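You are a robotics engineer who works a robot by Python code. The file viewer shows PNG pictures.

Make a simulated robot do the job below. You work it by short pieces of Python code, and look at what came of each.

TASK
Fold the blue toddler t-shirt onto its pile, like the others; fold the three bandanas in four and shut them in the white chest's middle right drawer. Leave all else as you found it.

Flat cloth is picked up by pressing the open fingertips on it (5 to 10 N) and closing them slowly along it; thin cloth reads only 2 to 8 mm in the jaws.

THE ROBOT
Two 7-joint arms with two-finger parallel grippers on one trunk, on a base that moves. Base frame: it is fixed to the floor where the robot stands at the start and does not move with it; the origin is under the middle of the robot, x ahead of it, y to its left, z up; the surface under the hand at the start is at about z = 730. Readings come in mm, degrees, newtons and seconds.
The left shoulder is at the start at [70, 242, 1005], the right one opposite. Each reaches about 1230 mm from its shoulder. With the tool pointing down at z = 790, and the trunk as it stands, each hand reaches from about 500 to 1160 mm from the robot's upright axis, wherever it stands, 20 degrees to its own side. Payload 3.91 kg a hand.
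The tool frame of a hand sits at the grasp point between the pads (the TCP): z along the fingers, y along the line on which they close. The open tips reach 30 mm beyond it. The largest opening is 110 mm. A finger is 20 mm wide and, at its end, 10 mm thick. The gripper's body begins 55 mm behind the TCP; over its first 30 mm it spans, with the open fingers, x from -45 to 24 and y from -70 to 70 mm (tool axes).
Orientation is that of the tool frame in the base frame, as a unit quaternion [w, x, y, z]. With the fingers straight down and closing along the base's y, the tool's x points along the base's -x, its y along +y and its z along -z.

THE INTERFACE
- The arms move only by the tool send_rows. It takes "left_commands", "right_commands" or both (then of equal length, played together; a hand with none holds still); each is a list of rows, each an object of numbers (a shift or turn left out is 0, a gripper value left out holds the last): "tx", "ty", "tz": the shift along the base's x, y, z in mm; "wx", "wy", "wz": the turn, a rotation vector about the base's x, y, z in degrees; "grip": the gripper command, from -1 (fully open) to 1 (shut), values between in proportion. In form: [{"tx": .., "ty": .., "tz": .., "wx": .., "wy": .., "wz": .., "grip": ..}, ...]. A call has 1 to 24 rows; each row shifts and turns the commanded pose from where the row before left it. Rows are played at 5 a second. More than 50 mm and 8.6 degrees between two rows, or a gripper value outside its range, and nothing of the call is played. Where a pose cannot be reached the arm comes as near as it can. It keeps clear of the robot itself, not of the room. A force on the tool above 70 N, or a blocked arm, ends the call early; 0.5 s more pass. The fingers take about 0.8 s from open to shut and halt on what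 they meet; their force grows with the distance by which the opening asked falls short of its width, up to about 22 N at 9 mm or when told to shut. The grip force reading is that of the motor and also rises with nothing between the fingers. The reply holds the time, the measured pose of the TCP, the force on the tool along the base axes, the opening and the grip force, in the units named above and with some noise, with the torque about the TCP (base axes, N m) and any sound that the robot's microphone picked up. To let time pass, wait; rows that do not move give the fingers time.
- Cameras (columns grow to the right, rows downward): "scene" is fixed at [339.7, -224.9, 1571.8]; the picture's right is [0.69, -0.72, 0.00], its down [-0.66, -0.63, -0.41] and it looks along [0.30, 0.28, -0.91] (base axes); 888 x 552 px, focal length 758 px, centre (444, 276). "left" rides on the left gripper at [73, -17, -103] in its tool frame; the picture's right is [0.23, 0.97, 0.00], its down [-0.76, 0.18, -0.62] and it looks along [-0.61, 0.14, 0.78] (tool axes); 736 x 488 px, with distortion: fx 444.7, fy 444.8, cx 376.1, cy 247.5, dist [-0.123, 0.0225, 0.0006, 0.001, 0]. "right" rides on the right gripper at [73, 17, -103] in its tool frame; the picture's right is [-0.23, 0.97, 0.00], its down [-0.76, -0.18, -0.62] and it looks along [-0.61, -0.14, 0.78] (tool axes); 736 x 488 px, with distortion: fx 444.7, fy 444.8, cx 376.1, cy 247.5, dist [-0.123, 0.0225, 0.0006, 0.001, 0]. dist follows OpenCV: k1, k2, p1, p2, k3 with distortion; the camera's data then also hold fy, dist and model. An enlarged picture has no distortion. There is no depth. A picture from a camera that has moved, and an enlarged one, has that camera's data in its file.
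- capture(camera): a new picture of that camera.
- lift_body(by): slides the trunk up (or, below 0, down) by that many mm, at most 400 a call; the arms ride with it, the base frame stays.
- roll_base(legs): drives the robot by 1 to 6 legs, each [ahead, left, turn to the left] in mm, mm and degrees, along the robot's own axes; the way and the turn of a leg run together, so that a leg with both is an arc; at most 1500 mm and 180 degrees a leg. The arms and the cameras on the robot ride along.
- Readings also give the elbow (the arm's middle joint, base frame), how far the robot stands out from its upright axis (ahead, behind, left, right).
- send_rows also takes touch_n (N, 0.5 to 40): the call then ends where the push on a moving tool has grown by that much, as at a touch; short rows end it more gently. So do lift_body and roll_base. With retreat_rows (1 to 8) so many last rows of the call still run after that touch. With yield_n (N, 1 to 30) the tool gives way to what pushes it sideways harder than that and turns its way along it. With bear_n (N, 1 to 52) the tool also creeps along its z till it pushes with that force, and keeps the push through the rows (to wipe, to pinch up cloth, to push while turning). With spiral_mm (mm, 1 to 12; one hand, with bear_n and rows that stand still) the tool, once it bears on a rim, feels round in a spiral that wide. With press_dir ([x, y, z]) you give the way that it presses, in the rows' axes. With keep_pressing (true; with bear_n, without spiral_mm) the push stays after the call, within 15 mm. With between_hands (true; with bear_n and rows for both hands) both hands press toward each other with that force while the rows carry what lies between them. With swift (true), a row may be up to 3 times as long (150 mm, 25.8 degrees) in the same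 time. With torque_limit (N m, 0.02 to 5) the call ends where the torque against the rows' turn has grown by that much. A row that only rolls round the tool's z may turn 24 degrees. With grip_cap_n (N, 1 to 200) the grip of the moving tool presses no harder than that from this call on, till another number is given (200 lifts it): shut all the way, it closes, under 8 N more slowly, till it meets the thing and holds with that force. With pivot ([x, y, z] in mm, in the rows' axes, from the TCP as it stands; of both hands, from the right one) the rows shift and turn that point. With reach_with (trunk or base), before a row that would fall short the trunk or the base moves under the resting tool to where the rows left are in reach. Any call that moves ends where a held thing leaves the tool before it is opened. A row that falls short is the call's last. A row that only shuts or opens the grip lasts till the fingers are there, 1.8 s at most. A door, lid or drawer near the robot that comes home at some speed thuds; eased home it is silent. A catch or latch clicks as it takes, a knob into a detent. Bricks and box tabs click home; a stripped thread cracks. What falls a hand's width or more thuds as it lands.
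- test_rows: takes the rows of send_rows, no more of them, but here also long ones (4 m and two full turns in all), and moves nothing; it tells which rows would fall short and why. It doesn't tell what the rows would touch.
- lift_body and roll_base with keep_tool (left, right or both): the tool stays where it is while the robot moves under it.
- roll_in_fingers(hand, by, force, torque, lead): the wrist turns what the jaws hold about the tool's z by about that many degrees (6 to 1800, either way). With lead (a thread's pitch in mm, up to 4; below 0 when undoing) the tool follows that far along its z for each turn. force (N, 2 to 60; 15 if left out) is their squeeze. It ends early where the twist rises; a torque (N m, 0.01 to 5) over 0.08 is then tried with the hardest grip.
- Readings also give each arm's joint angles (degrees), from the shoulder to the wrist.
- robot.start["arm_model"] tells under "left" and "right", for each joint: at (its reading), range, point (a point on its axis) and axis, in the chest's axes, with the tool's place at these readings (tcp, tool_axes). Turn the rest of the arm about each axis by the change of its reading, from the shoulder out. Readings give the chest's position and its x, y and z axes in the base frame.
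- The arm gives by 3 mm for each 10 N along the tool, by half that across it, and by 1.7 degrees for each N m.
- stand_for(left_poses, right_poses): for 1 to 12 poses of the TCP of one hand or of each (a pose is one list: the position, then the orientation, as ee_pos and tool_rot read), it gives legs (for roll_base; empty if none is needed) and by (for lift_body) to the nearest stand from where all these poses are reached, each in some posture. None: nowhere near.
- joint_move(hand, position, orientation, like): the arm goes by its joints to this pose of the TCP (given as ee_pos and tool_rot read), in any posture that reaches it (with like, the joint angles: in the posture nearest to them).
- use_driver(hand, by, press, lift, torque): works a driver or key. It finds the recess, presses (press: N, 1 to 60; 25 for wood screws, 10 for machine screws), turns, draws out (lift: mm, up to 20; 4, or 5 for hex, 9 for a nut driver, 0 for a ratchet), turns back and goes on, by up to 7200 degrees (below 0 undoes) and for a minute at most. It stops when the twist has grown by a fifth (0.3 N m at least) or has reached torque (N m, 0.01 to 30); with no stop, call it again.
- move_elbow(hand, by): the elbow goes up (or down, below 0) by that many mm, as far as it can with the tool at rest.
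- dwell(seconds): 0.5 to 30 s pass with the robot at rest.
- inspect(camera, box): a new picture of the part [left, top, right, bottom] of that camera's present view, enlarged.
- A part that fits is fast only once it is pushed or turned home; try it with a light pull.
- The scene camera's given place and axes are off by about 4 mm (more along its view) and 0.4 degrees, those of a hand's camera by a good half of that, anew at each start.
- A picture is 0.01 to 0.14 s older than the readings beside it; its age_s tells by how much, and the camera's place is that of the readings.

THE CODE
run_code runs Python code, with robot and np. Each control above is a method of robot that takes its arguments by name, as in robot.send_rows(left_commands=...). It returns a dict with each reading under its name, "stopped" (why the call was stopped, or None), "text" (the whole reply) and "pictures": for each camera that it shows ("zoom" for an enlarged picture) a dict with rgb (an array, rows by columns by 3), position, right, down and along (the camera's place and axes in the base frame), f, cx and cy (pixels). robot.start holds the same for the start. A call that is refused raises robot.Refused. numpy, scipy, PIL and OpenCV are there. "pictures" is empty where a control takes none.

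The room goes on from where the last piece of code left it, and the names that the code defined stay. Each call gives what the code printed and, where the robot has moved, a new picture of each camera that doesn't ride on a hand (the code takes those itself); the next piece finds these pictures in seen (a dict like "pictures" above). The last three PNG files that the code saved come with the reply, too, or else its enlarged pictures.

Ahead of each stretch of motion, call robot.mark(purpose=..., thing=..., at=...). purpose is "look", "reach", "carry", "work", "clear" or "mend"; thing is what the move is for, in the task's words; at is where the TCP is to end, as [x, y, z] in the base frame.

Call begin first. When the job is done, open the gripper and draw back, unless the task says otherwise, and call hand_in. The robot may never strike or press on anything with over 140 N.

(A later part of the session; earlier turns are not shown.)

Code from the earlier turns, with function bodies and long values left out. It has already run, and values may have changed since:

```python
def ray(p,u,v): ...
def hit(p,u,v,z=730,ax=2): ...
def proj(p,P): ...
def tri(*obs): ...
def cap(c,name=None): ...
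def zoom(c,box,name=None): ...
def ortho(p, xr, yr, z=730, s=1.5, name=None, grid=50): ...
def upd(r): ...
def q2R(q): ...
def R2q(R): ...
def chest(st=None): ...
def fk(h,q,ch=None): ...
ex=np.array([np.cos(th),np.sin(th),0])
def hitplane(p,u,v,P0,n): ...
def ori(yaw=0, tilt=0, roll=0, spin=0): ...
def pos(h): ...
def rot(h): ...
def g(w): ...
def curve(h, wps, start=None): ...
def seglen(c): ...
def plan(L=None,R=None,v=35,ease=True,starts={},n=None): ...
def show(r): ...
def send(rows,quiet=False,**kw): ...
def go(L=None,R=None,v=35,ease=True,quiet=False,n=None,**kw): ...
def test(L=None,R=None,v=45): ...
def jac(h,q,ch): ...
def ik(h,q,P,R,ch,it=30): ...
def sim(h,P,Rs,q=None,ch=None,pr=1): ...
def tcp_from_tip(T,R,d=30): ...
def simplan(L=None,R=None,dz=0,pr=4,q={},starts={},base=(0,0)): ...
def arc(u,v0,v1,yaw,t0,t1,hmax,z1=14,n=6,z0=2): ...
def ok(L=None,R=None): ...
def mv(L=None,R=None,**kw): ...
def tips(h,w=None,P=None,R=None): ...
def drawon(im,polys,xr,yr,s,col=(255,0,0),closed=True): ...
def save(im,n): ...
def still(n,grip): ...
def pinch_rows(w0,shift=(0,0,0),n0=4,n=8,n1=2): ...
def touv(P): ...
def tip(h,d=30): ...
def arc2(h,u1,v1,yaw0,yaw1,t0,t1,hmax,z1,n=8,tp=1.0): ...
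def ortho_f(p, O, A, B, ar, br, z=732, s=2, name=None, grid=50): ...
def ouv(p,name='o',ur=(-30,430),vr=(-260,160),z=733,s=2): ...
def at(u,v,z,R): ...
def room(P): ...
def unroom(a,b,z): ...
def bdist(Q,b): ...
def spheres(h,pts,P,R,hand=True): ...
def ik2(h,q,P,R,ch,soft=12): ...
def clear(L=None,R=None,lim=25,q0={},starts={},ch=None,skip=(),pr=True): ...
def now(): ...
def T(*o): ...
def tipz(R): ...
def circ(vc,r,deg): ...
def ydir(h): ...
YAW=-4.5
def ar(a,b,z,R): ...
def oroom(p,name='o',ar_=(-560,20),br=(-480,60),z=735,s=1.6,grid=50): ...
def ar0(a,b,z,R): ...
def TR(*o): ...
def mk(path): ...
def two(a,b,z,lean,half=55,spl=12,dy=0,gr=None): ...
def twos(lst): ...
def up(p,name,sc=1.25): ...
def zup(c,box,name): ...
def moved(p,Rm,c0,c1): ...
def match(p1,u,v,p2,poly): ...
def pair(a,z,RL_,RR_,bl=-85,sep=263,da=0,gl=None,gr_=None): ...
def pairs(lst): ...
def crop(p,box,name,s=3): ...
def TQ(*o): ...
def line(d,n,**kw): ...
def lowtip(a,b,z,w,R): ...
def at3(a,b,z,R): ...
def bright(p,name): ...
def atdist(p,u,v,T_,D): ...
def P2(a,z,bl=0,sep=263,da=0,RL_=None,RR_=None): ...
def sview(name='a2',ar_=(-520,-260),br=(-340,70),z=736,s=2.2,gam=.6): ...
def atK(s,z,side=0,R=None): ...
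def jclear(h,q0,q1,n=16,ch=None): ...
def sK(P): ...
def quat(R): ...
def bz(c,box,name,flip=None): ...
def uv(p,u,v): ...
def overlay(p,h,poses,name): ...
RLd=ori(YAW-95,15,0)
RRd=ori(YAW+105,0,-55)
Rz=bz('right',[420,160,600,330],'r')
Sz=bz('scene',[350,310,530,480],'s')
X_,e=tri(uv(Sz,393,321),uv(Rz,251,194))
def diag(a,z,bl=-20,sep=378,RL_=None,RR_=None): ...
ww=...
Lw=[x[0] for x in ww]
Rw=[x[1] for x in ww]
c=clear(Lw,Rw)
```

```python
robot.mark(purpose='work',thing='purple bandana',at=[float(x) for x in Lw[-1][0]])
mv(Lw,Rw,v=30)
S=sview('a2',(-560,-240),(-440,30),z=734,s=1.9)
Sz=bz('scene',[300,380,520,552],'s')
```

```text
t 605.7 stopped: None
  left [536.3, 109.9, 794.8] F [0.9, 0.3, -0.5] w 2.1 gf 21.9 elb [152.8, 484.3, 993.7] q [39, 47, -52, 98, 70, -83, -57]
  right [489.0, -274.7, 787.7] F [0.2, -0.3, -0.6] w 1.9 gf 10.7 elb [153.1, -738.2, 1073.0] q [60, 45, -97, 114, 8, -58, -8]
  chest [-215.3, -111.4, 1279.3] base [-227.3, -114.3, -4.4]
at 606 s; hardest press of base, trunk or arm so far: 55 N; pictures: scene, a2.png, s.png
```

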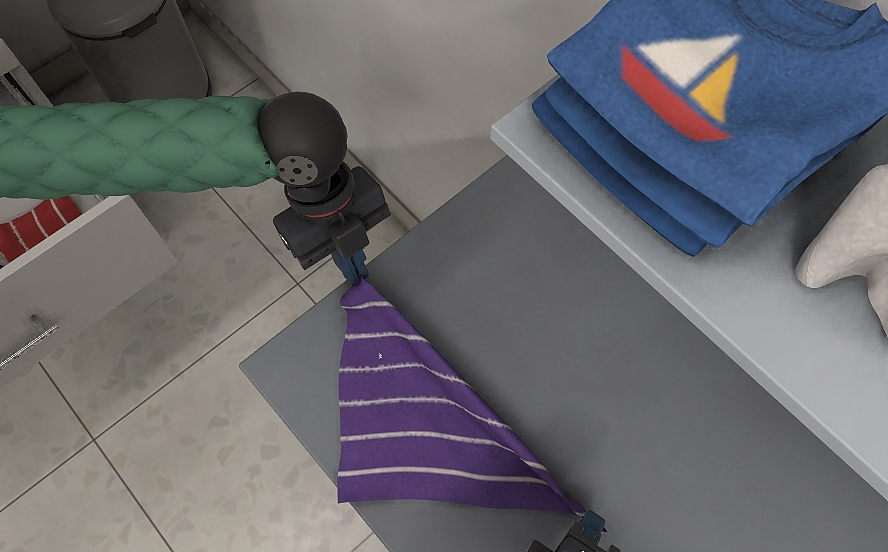

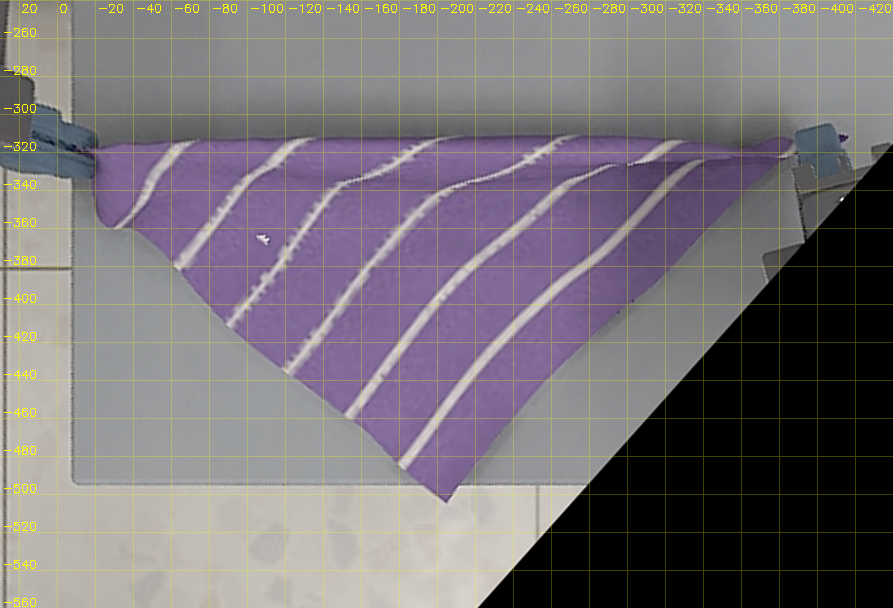

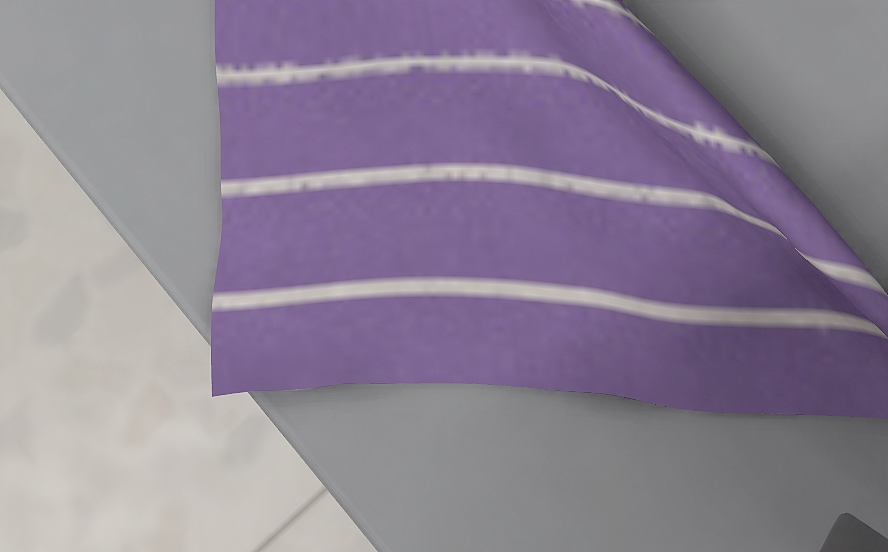

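```python
w_=diag(-331,17,bl=-22,sep=374,RR_=ori(YAW+105,0,-48))
c=clear([w_[0]],[w_[1]])
robot.mark(purpose='work',thing='purple bandana',at=[float(x) for x in w_[0][0]])
if c>15: mv([w_[0]],[w_[1]],v=10)
S=sview('a2',(-560,-240),(-440,30),z=732,s=1.9)
```

```text
left N 1 err 0.0 q [ 38  47 -52  98  69 -82 -57] elb [150. 481. 985.] {}
right N 1 err 0.0 q [ 59  45 -97 113   6 -57  -7] elb [ 148. -736. 1064.] {'table': (24, 'body', 1)}
 arm-arm 322 at 0
t 606.9 stopped: None
  left [527.6, 110.6, 774.9] F [0.6, 1.0, 0.2] w 2.1 gf 21.6 elb [146.1, 482.1, 988.8] q [38, 47, -52, 98, 69, -81, -57]
  right [475.7, -275.2, 765.8] F [0.4, 1.2, -0.5] w 1.9 gf 12.0 elb [147.0, -737.8, 1062.2] q [59, 45, -98, 113, 5, -57, -6]
  chest [-215.6, -111.4, 1279.3] base [-227.3, -114.3, -4.4]
at 607 s; hardest press of base, trunk or arm so far: 55 N; pictures: scene, a2.png
```

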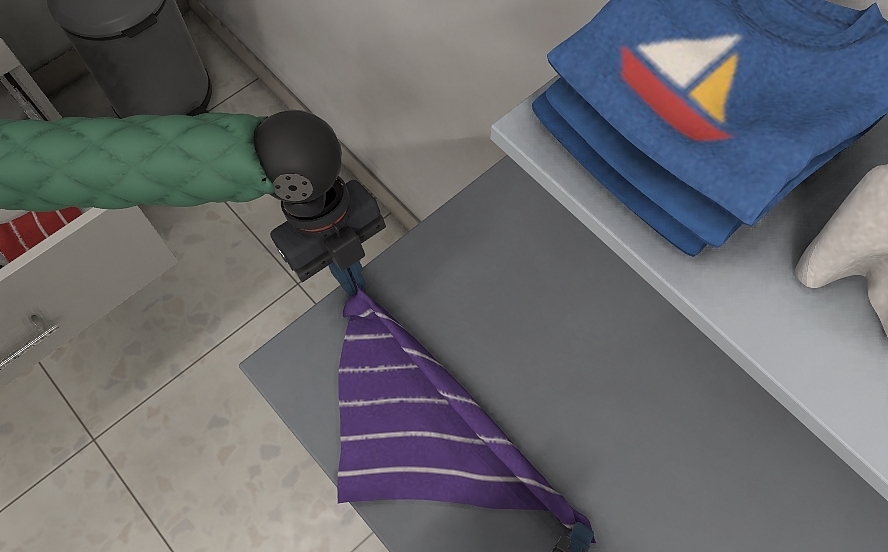

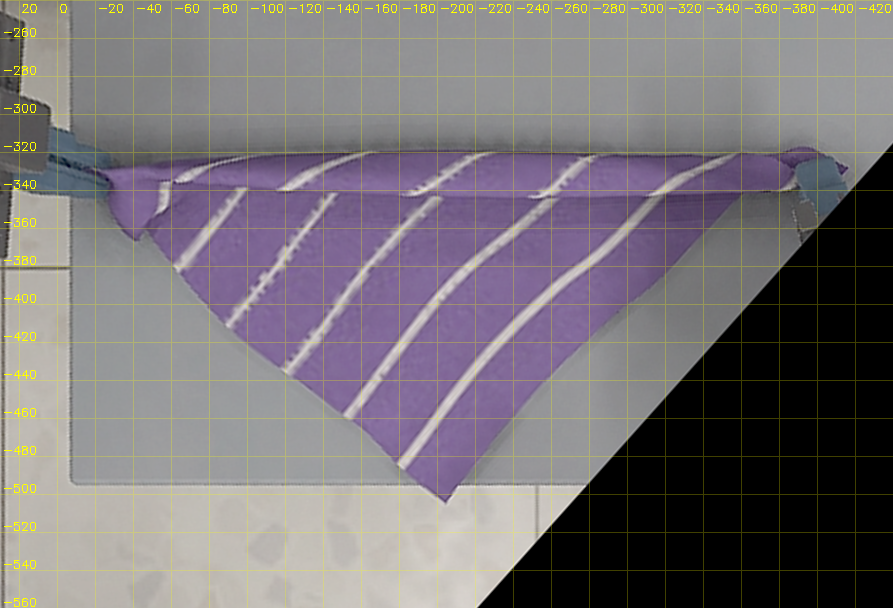

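```python
RLe=ori(YAW-90,0,60)
print(RLe[:,2]@ex,RLe[2,2])
Lw=[ar0(-331,-19,18,RLd)+(g(22),),ar0(-335,8,30,RLd)+(g(30),),ar0(-420,-25,85,ori(YAW-93,10,20))+(g(34),),ar0(-520,-140,50,ori(YAW-90,3,48))+(g(34),),lowtip(-522,-205,-10,34,RLe)]
print(clear(Lw,None),ok(Lw,None))
```

```text
0.8660254037844387 -0.5000000000000002
left N 14 err 0.2 q [ 11  38 -65 126 -32 -75 -14] elb [-14. 426. 844.] {}
 arm-arm 170 at 14
93 True
at 607 s; hardest press of base, trunk or arm so far: 55 N; pictures: scene
```

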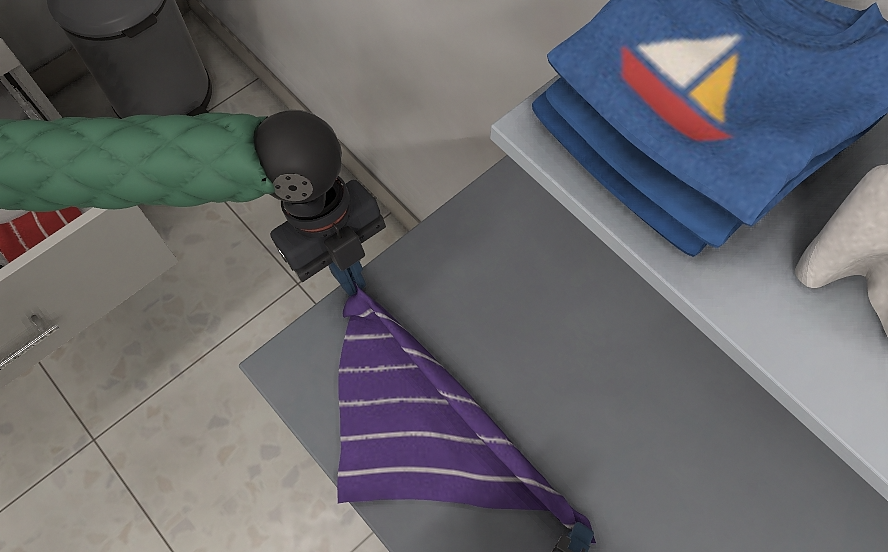

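```python
robot.mark(purpose='reach',thing='purple bandana',at=[float(x) for x in Lw[-1][0]])
send({'left_commands':[dict(grip=g(22))]},quiet=True)
mv(Lw[1:],None)
Lb=bz('left',[220,60,540,290],'l')
S=sview('a2',(-560,-240),(-440,30),z=732,s=1.9)
```

```text
t 611.8 stopped: None
  left [308.4, -63.4, 750.5] F [-0.3, -0.3, -0.8] w 33.2 gf 0.1 elb [-15.9, 425.2, 847.5] q [11, 38, -64, 126, -31, -74, -14]
  right [474.9, -276.8, 766.0] F [-0.1, -1.3, -0.6] w 1.9 gf 11.3 elb [148.5, -737.1, 1062.7] q [59, 45, -98, 113, 5, -57, -6]
  chest [-216.8, -112.6, 1280.0] base [-227.3, -114.3, -4.4]
at 612 s; hardest press of base, trunk or arm so far: 55 N; pictures: scene, l.png, a2.png
```

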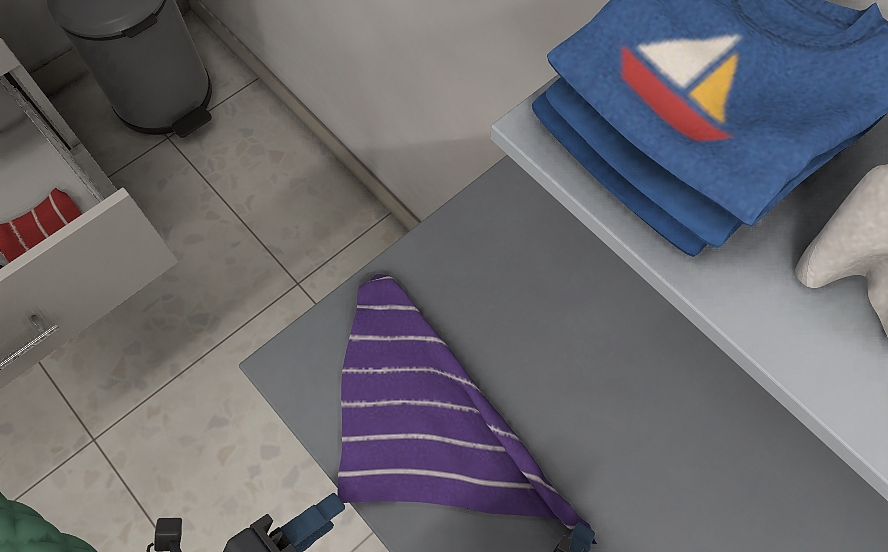

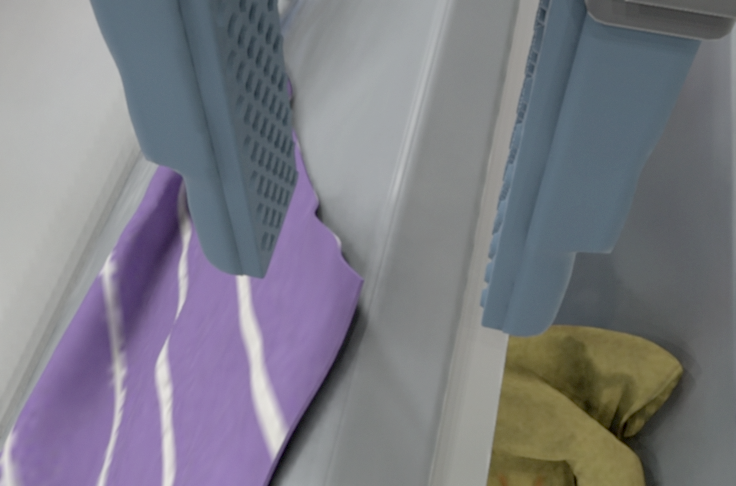

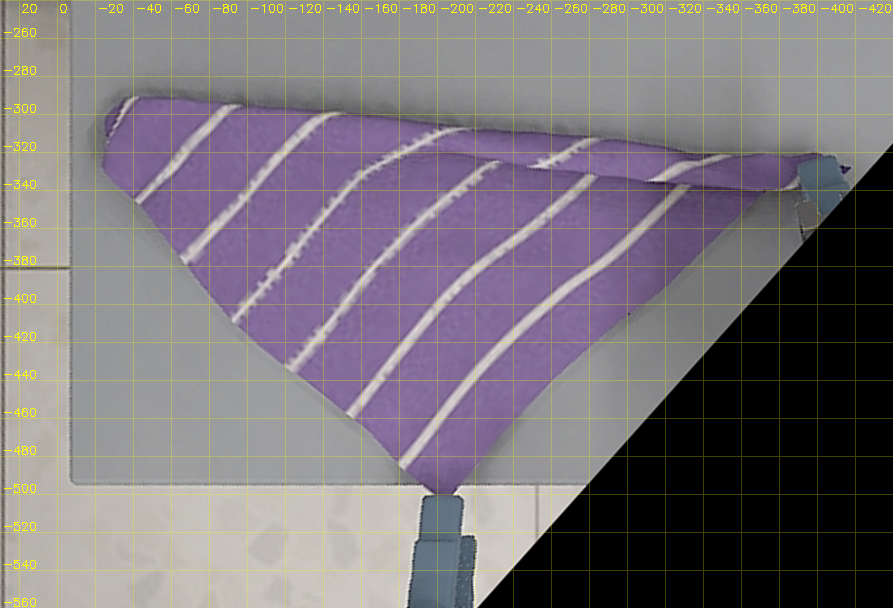

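```python
for u,v in [(440,20),(400,195),(350,370),(325,480)]:
    print('edge',room(hit(*uv(Lb,u,v),730.5)).round(1))
for z in (730.5,732,734,737): print('B',room(hit(*uv(Lb,362,281),z)).round(1))
print('tips',[room(np.array(t)).round(1).tolist() for t in tips('left')])
overlay(Lb,'left',[(pos('left'),rot('left'),33.2),lowtip(-499,-205,-4,33,RLe)[:2]+(33,),lowtip(-486,-205,11,33,RLe)[:2]+(33,)],'l')
```

```text
edge [[-504.4 -260.8  730.5]]
edge [[-506.7 -215.4  730.5]]
edge [[-504.6 -182.8  730.5]]
edge [[-505.9 -165.6  730.5]]
B [[-500.  -200.3  730.5]]
B [[-503.5 -198.4  732. ]]
B [[-508.3 -196.   734. ]]
B [[-515.4 -192.3  737. ]]
tips [[[-519.7, -214.1, 721.0], [-519.8, -194.1, 721.0], [-524.9, -194.1, 712.4], [-524.8, -214.1, 712.4]], [[-502.9, -214.1, 749.6], [-503.0, -194.1, 749.6], [-497.9, -194.0, 758.3], [-497.9, -214.0, 758.3]]]
at 612 s; hardest press of base, trunk or arm so far: 55 N; pictures: l.png
```

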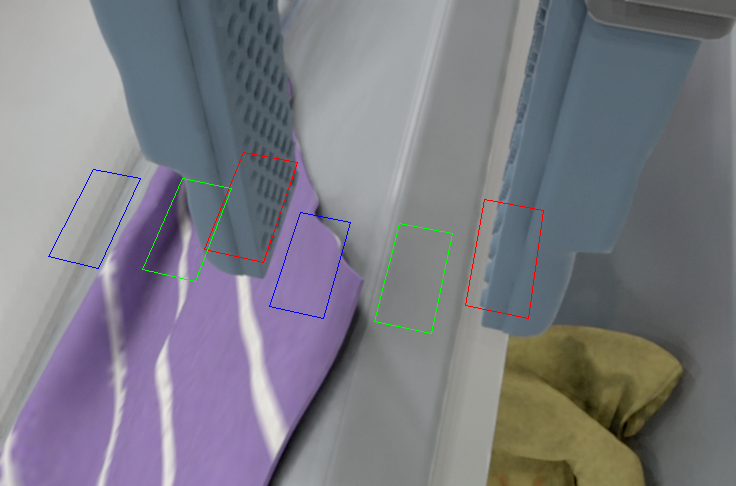

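```python
Lw=[lowtip(-498,-202,-6,26,RLe),lowtip(-495.5,-202,2,26,RLe),lowtip(-491,-202,9.5,26,RLe),lowtip(-487,-202,11.5,26,RLe)]
robot.mark(purpose='reach',thing='purple bandana',at=[float(x) for x in Lw[-1][0]])
mv(Lw[:1],None,v=12,quiet=True)
mv(Lw[1:],None,v=5,touch_n=5)
Lb=bz('left',[220,60,540,290],'l')
```

```text
t 614.5 stopped: None
  left [338.3, -66.2, 766.7] F [-0.6, -0.4, -0.1] w 25.4 gf 0.2 elb [2.9, 421.7, 853.3] q [14, 38, -63, 125, -28, -74, -16]
  right [474.9, -276.7, 766.0] F [0.1, 0.5, 0.5] w 1.9 gf 10.4 elb [148.5, -737.1, 1062.7] q [59, 45, -98, 113, 5, -57, -6]
  chest [-216.4, -112.6, 1279.9] base [-227.3, -114.3, -4.4]
at 615 s; hardest press of base, trunk or arm so far: 55 N; pictures: scene, l.png
```

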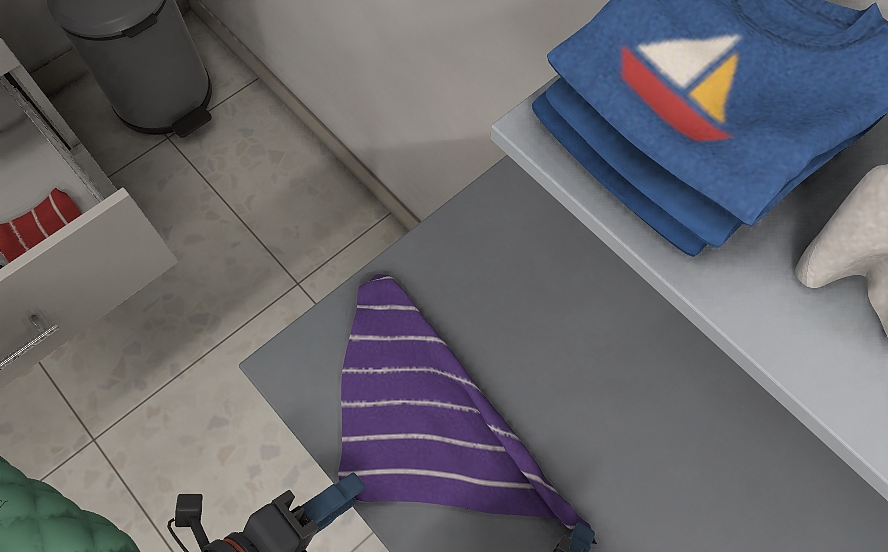

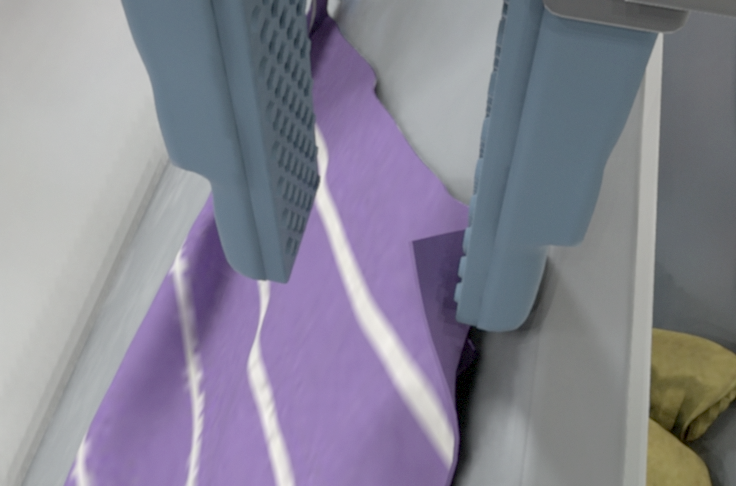

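```python
Sz=bz('scene',[305,455,405,530],'s');Lb2=bz('left',[300,110,430,250],'l')
for z in (742,746,750,754,758): 
    X_=hit(*uv(Lb,413-10,242-16),z);print(room(X_).round(1),(rot('left').T@(X_-pos('left'))).round(1))
```

```text
[[-472.4 -212.2  742. ]] [-7.4 -4.1 42.5]
[[-481.2 -206.7  746. ]] [-2.  -5.  32.9]
[[-490.  -201.2  750. ]] [ 3.5 -5.9 23.3]
[[-498.7 -195.7  754. ]] [ 8.9 -6.9 13.6]
[[-507.5 -190.2  758. ]] [14.4 -7.8  4. ]
at 615 s; hardest press of base, trunk or arm so far: 55 N; pictures: s.png, l.png
```

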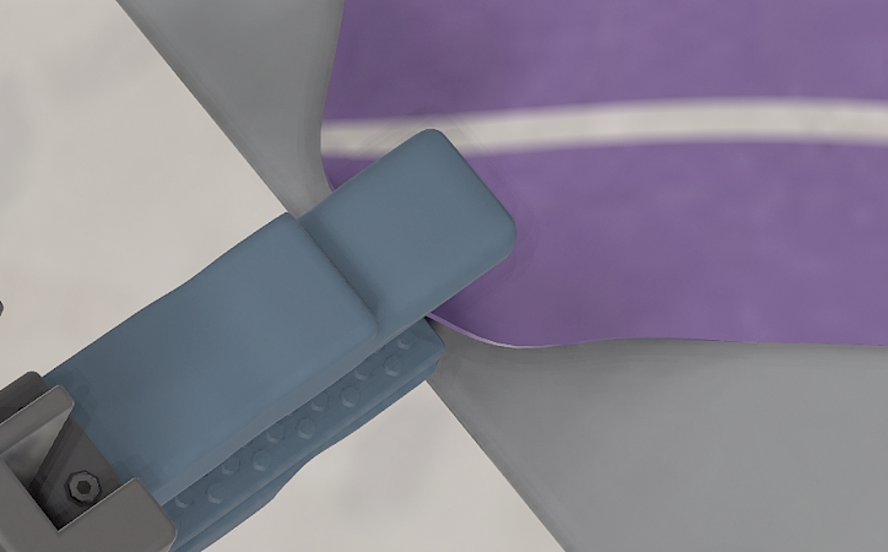

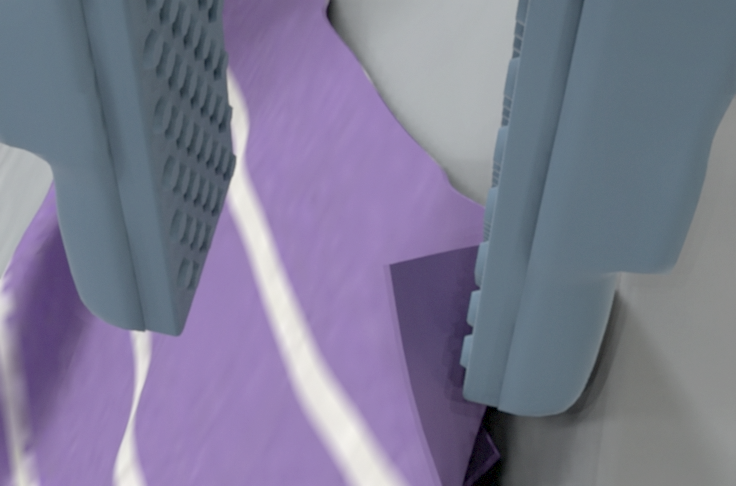

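```python
RLe2=ori(YAW-90,0,26)
Lw=[lowtip(-486.5,-202,10.5,26,ori(YAW-90,0,43)),lowtip(-486,-202,7.5,26,RLe2)]
robot.mark(purpose='reach',thing='purple bandana',at=[float(x) for x in Lw[-1][0]])
if clear(Lw,None)>15: mv(Lw,None,v=30)
Lb=bz('left',[220,60,540,290],'l')
```

```text
left N 7 err 0.0 q [ 21  35 -56 124  15 -92 -29] elb [ 72. 393. 857.] {}
 arm-arm 139 at 7
t 616.4 stopped: None
  left [361.4, -66.4, 770.3] F [-0.2, 0.1, -0.2] w 25.4 gf 0.0 elb [71.4, 395.3, 858.1] q [22, 35, -55, 123, 15, -91, -29]
  right [475.0, -276.9, 766.0] F [0.4, 0.0, -1.0] w 1.9 gf 11.5 elb [148.5, -737.1, 1062.7] q [59, 45, -98, 113, 5, -57, -6]
  chest [-216.9, -112.2, 1279.9] base [-227.3, -114.3, -4.4]
at 617 s; hardest press of base, trunk or arm so far: 55 N; pictures: scene, l.png
```

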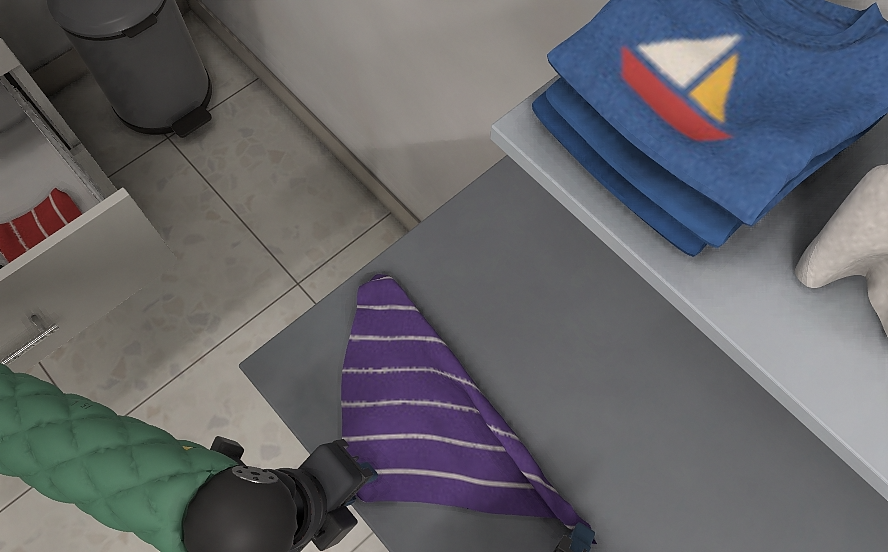

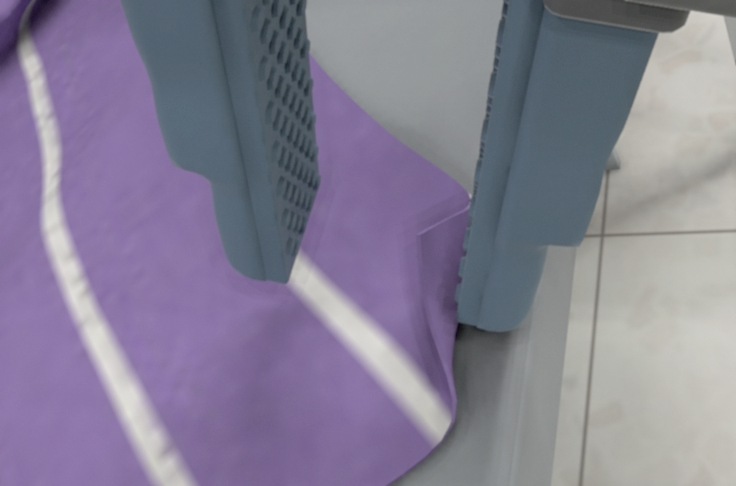

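```python
yv=RLe2[:,1]*np.sign(RLe2[2,1]);d_=-yv*9/4
rows=[dict(tx=float(d_[0]),ty=float(d_[1]),tz=float(d_[2]),grip=gv) for gv in (g(17),g(9),g(1),1)]+[dict(grip=1)]
r=send({'left_commands':rows})
Lb=bz('left',[220,60,540,290],'l')
```

```text
t 617.7 stopped: None
  left [352.6, -63.8, 766.6] F [-0.5, -0.6, -0.4] w 1.2 gf 21.8 elb [62.9, 396.7, 858.9] q [21, 35, -56, 124, 15, -91, -28]
  right [474.9, -276.9, 766.0] F [0.4, 0.9, -0.2] w 1.9 gf 11.5 elb [148.5, -737.1, 1062.7] q [59, 45, -98, 113, 5, -57, -6]
  chest [-217.2, -112.1, 1279.8] base [-227.3, -114.3, -4.4]
at 618 s; hardest press of base, trunk or arm so far: 55 N; pictures: scene, l.png
```

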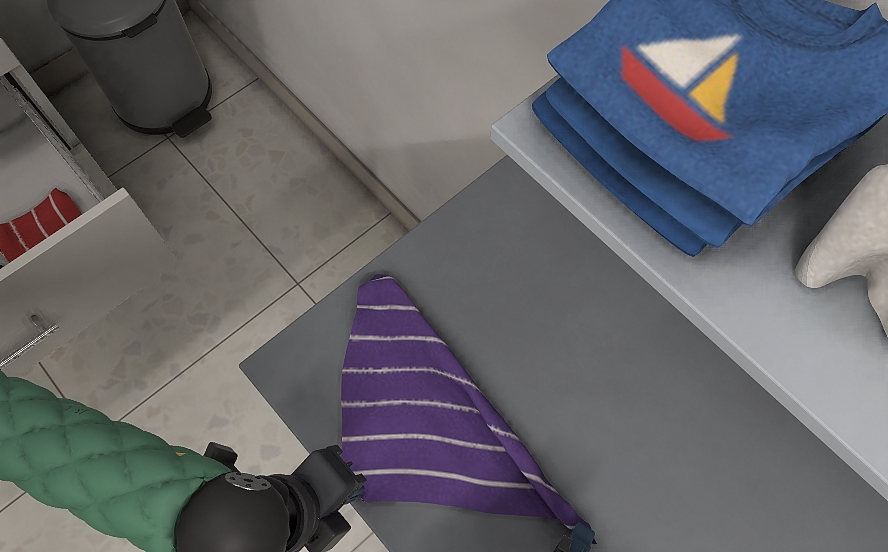

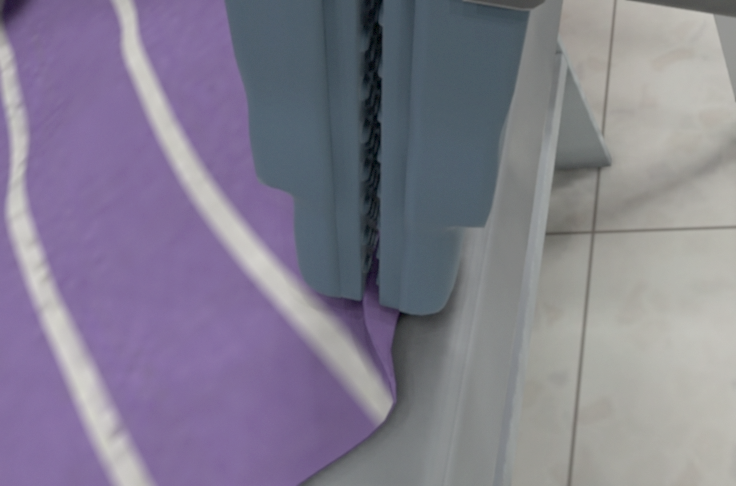

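```python
RL0p=ori(YAW-90,30,12)
e_=pair(**P2(-325,335,bl=10,sep=267,RL_=RL0p))
Lw=[ar0(-455,-172,105,ori(YAW-85,10,22)),ar0(-378,-72,250,ori(YAW-88,22,16)),e_[0]]
Rw=[ar0(-338,-398,112,ori(YAW+115,-4,-48)),ar0(-335,-328,250,ori(YAW+130,-10,-48)),e_[1]]
c=clear(Lw,Rw)
pl,rl=plan.poses['left'];pr,rr=plan.poses['right']
print([round(np.linalg.norm((a+30*A[:,2])-(b+30*B[:,2]))) for a,A,b,B in zip(pl,rl,pr,rr)])
robot.mark(purpose='work',thing='purple bandana',at=[float(x) for x in Lw[-1][0]])
if c>15: mv(Lw,Rw)
Sz=bz('scene',[200,150,620,500],'s')
La=robot.capture(camera='left')['pictures']['left'];save((255*(La['rgb'][::-1,::-1]/255.)**.6).astype(np.uint8),'l')
Ra=robot.capture(camera='right')['pictures']['right'];save((255*(Ra['rgb'][::-1,::-1]/255.)**.6).astype(np.uint8),'r')
```

```text
left N 14 err 0.0 q [ 38  48 -21 111  82 -95 -52] elb [ 147.  497. 1005.] {}
right N 14 err 0.2 q [ 87  38 -95 124  38 -62 -33] elb [ 251. -693. 1256.] {'table': (23, 'body', 0)}
 arm-arm 141 at 0
[246, 247, 248, 252, 256, 259, 260, 259, 258, 259, 261, 263, 264, 266, 267]
t 621.6 stopped: None
  left [532.4, 152.4, 1089.2] F [0.2, -0.6, -0.4] w 1.2 gf 22.0 elb [141.3, 505.5, 1009.6] q [38, 49, -22, 112, 83, -94, -52]
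  right [496.3, -141.3, 1085.3] F [0.8, 0.0, 0.3] w 1.9 gf 11.1 elb [250.1, -692.6, 1253.7] q [87, 38, -95, 124, 38, -62, -33]
  chest [-215.2, -110.6, 1281.4] base [-227.3, -114.3, -4.4]
at 623 s; hardest press of base, trunk or arm so far: 55 N; pictures: scene, s.png, l.png, r.png
```

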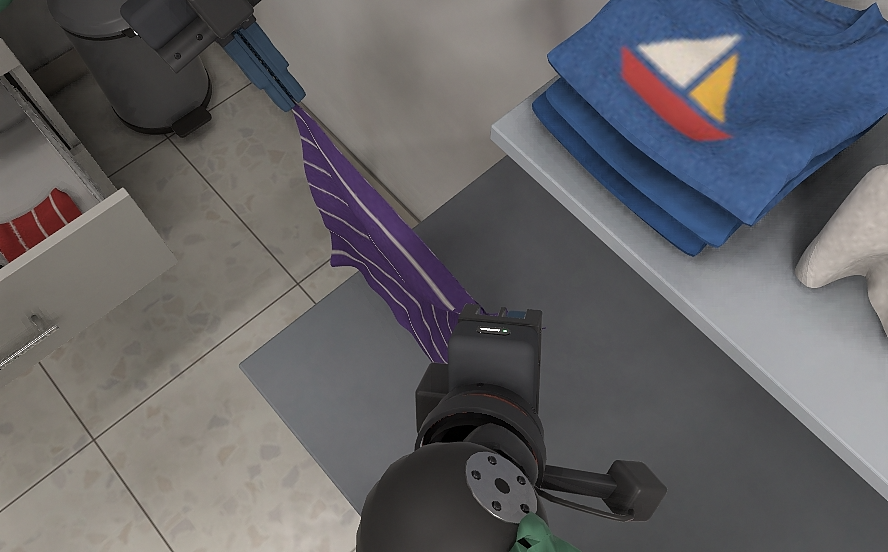

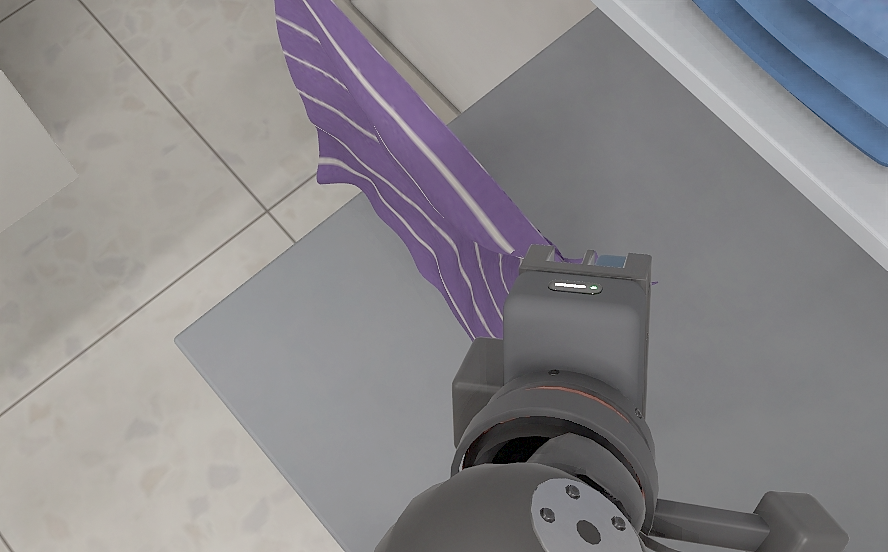

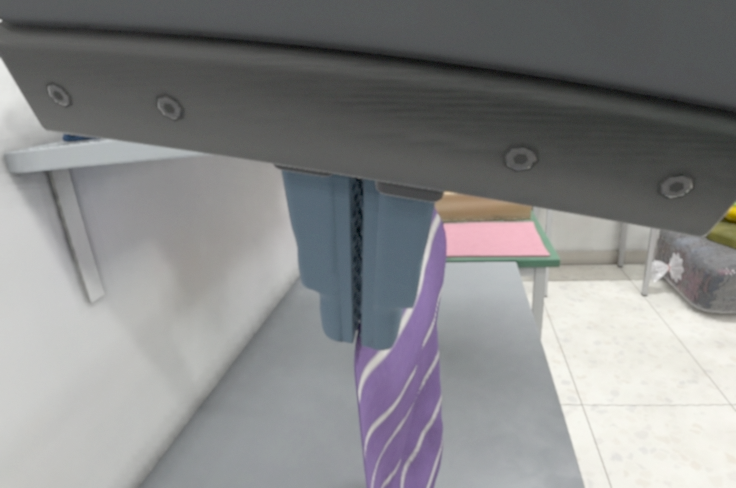

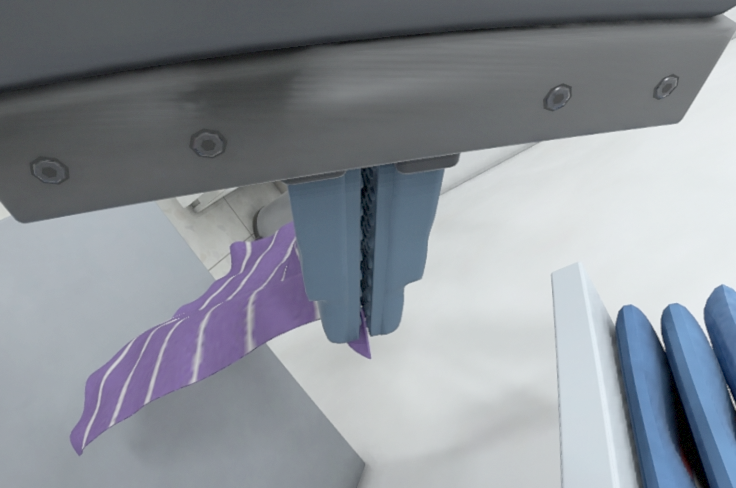

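```python
Rz=bz('right',[410,10,690,280],'r')
Ra['flip']=True
X_,e=tri(uv(Sz,317,183),uv(Ra,232,245));print('C',room(X_).round(),e)
for z in (765,775,785): print('D',room(hit(*uv(Ra,80,455),z)).round())
print(room(tip('left')).round(),room(tip('right')).round())
```

```text
C [[-349.   -7.  794.]] [0.1, 0.1]
D [[-299. -249.  765.]]
D [[-301. -252.  775.]]
D [[-303. -255.  785.]]
[[-326.   14. 1064.]] [[-324. -256. 1066.]]
at 625 s; hardest press of base, trunk or arm so far: 55 N; pictures: r.png
```

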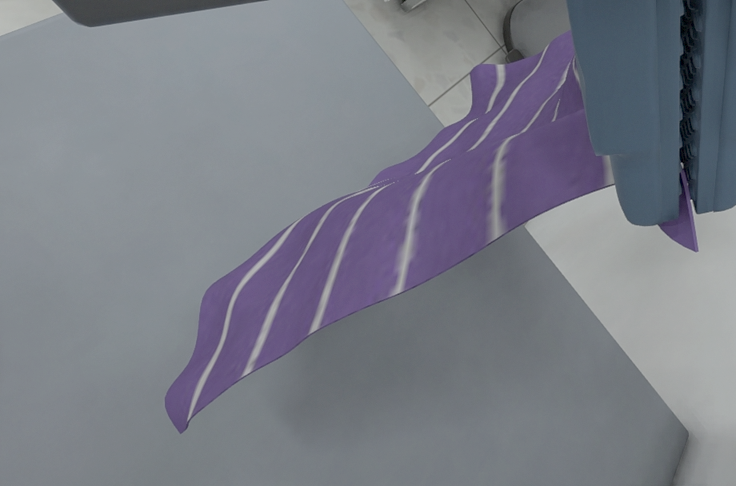

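```python
bl=9;kw=dict(bl=bl,sep=266,RL_=RL0p)
Lw,Rw=pairs([P2(-295,305,**kw),P2(-293,268,**kw),P2(-342,243,**kw),P2(-408,190,**kw),P2(-462,126,**kw)])
print(clear(Lw,Rw),ok(Lw,Rw))
```

```text
left N 10 err 0.0 q [  8  56 -19 123  74 -74 -57] elb [-27. 560. 972.] {}
right N 10 err 0.0 q [  67   38 -104  130    8  -67  -21] elb [ 216. -686. 1098.] {'shelf': (51, 'body', 3)}
 arm-arm 246 at 2
51 True
at 625 s; hardest press of base, trunk or arm so far: 55 N; pictures: scene
```

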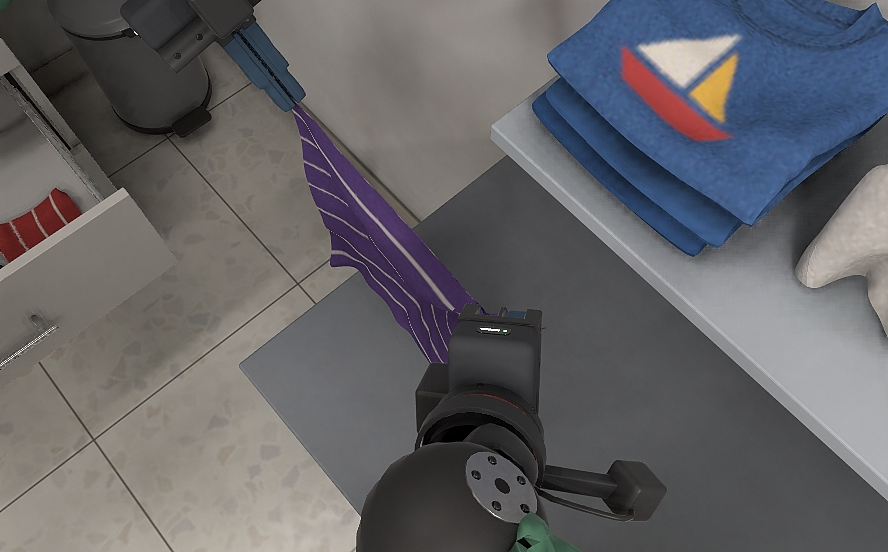

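```python
robot.mark(purpose='work',thing='purple bandana',at=[float(x) for x in Lw[-1][0]])
mv(Lw,Rw,v=30)
S=sview('a2',(-520,-240),(-340,70),z=733,s=2.1)
Ra=robot.capture(camera='right')['pictures']['right'];save((255*(Ra['rgb'][::-1,::-1]/255.)**.6).astype(np.uint8),'r');Ra['flip']=True
La=robot.capture(camera='left')['pictures']['left'];save((255*(La['rgb'][::-1,::-1]/255.)**.6).astype(np.uint8),'l');La['flip']=True
```

```text
t 627.8 stopped: None
  left [394.7, 155.5, 880.7] F [0.1, -0.3, 0.4] w 1.2 gf 22.4 elb [-29.0, 555.1, 966.5] q [8, 55, -18, 123, 73, -74, -57]
  right [358.6, -132.3, 875.7] F [-0.1, 0.8, -0.2] w 1.9 gf 11.5 elb [217.1, -687.5, 1096.9] q [67, 38, -104, 130, 7, -67, -21]
  chest [-217.4, -109.4, 1278.4] base [-227.3, -114.3, -4.4]
at 628 s; hardest press of base, trunk or arm so far: 55 N; pictures: scene, a2.png, r.png, l.png
```

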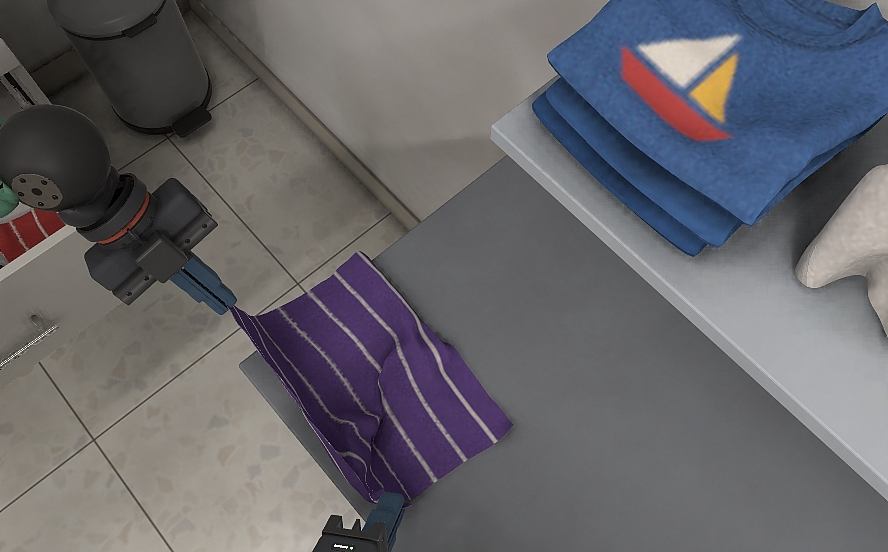

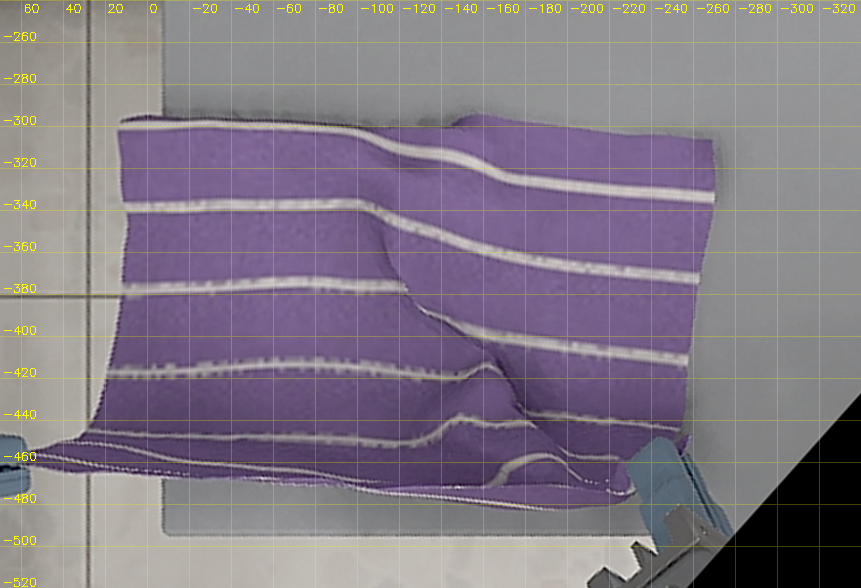

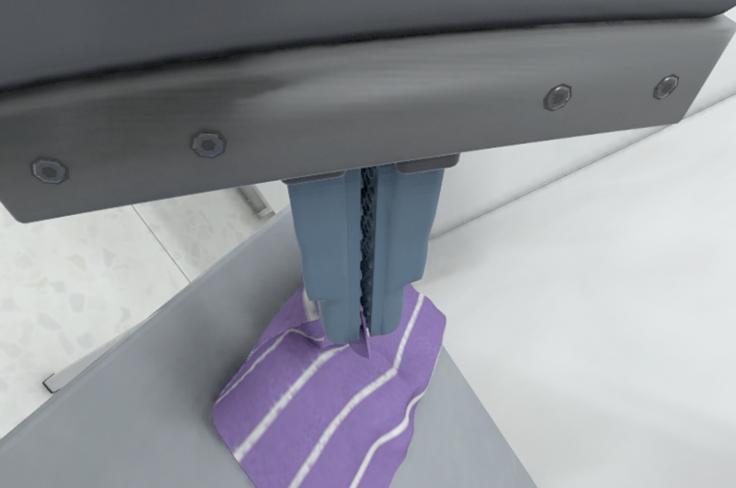

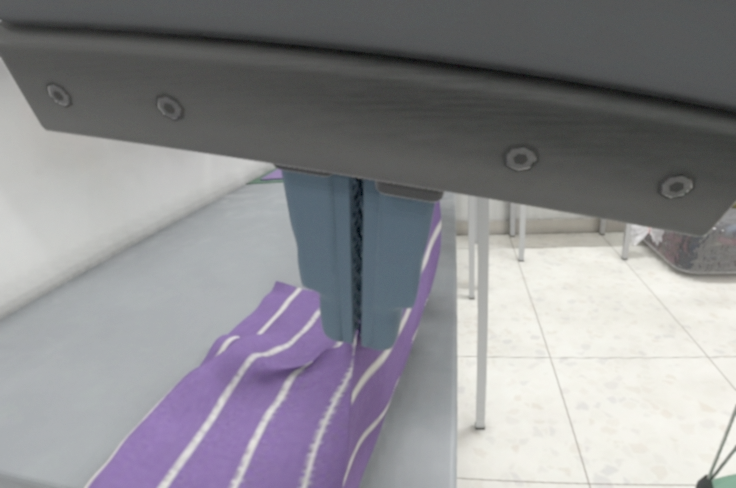

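```python
RRb=ori(YAW+138,-12,-42)
Lw,Rw=pairs([P2(-524,130,bl=11,sep=268,RL_=RL0p,RR_=RRb,da=6)])
print(clear(Lw,Rw),ok(Lw,Rw))
```

```text
left N 3 err 0.0 q [ -1  60 -14 129  74 -71 -55] elb [-74. 589. 998.] {}
right N 3 err 0.0 q [  68   36 -105  135   14  -73  -22] elb [ 222. -677. 1099.] {}
 arm-arm 243 at 3
140 True
at 628 s; hardest press of base, trunk or arm so far: 55 N; pictures: scene
```

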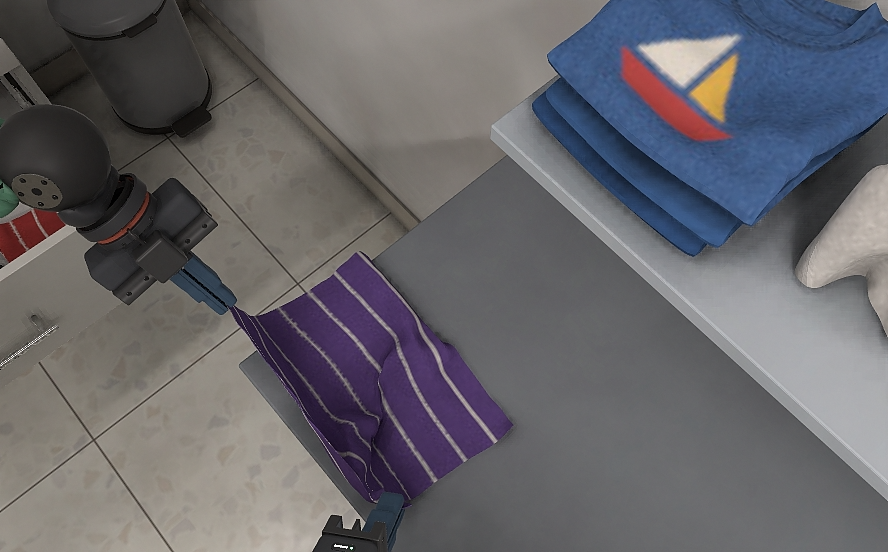

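```python
robot.mark(purpose='work',thing='purple bandana',at=[float(x) for x in Lw[-1][0]])
mv(Lw,Rw,v=20)
S=sview('a2',(-560,-260),(-340,70),z=733,s=2.1)
La=robot.capture(camera='left')['pictures']['left'];save((255*(La['rgb'][::-1,::-1]/255.)**.6).astype(np.uint8),'l');La['flip']=True
```

```text
t 629.4 stopped: None
  left [335.5, 165.6, 887.6] F [-0.5, -0.6, 0.2] w 1.2 gf 22.4 elb [-75.5, 588.8, 1005.7] q [-1, 60, -14, 129, 74, -70, -55]
  right [304.9, -126.1, 882.5] F [0.0, -0.7, -0.3] w 1.9 gf 10.9 elb [222.2, -679.0, 1094.6] q [68, 36, -105, 134, 14, -73, -22]
  chest [-218.7, -109.3, 1280.6] base [-227.3, -114.3, -4.4]
at 630 s; hardest press of base, trunk or arm so far: 55 N; pictures: scene, a2.png, l.png
```

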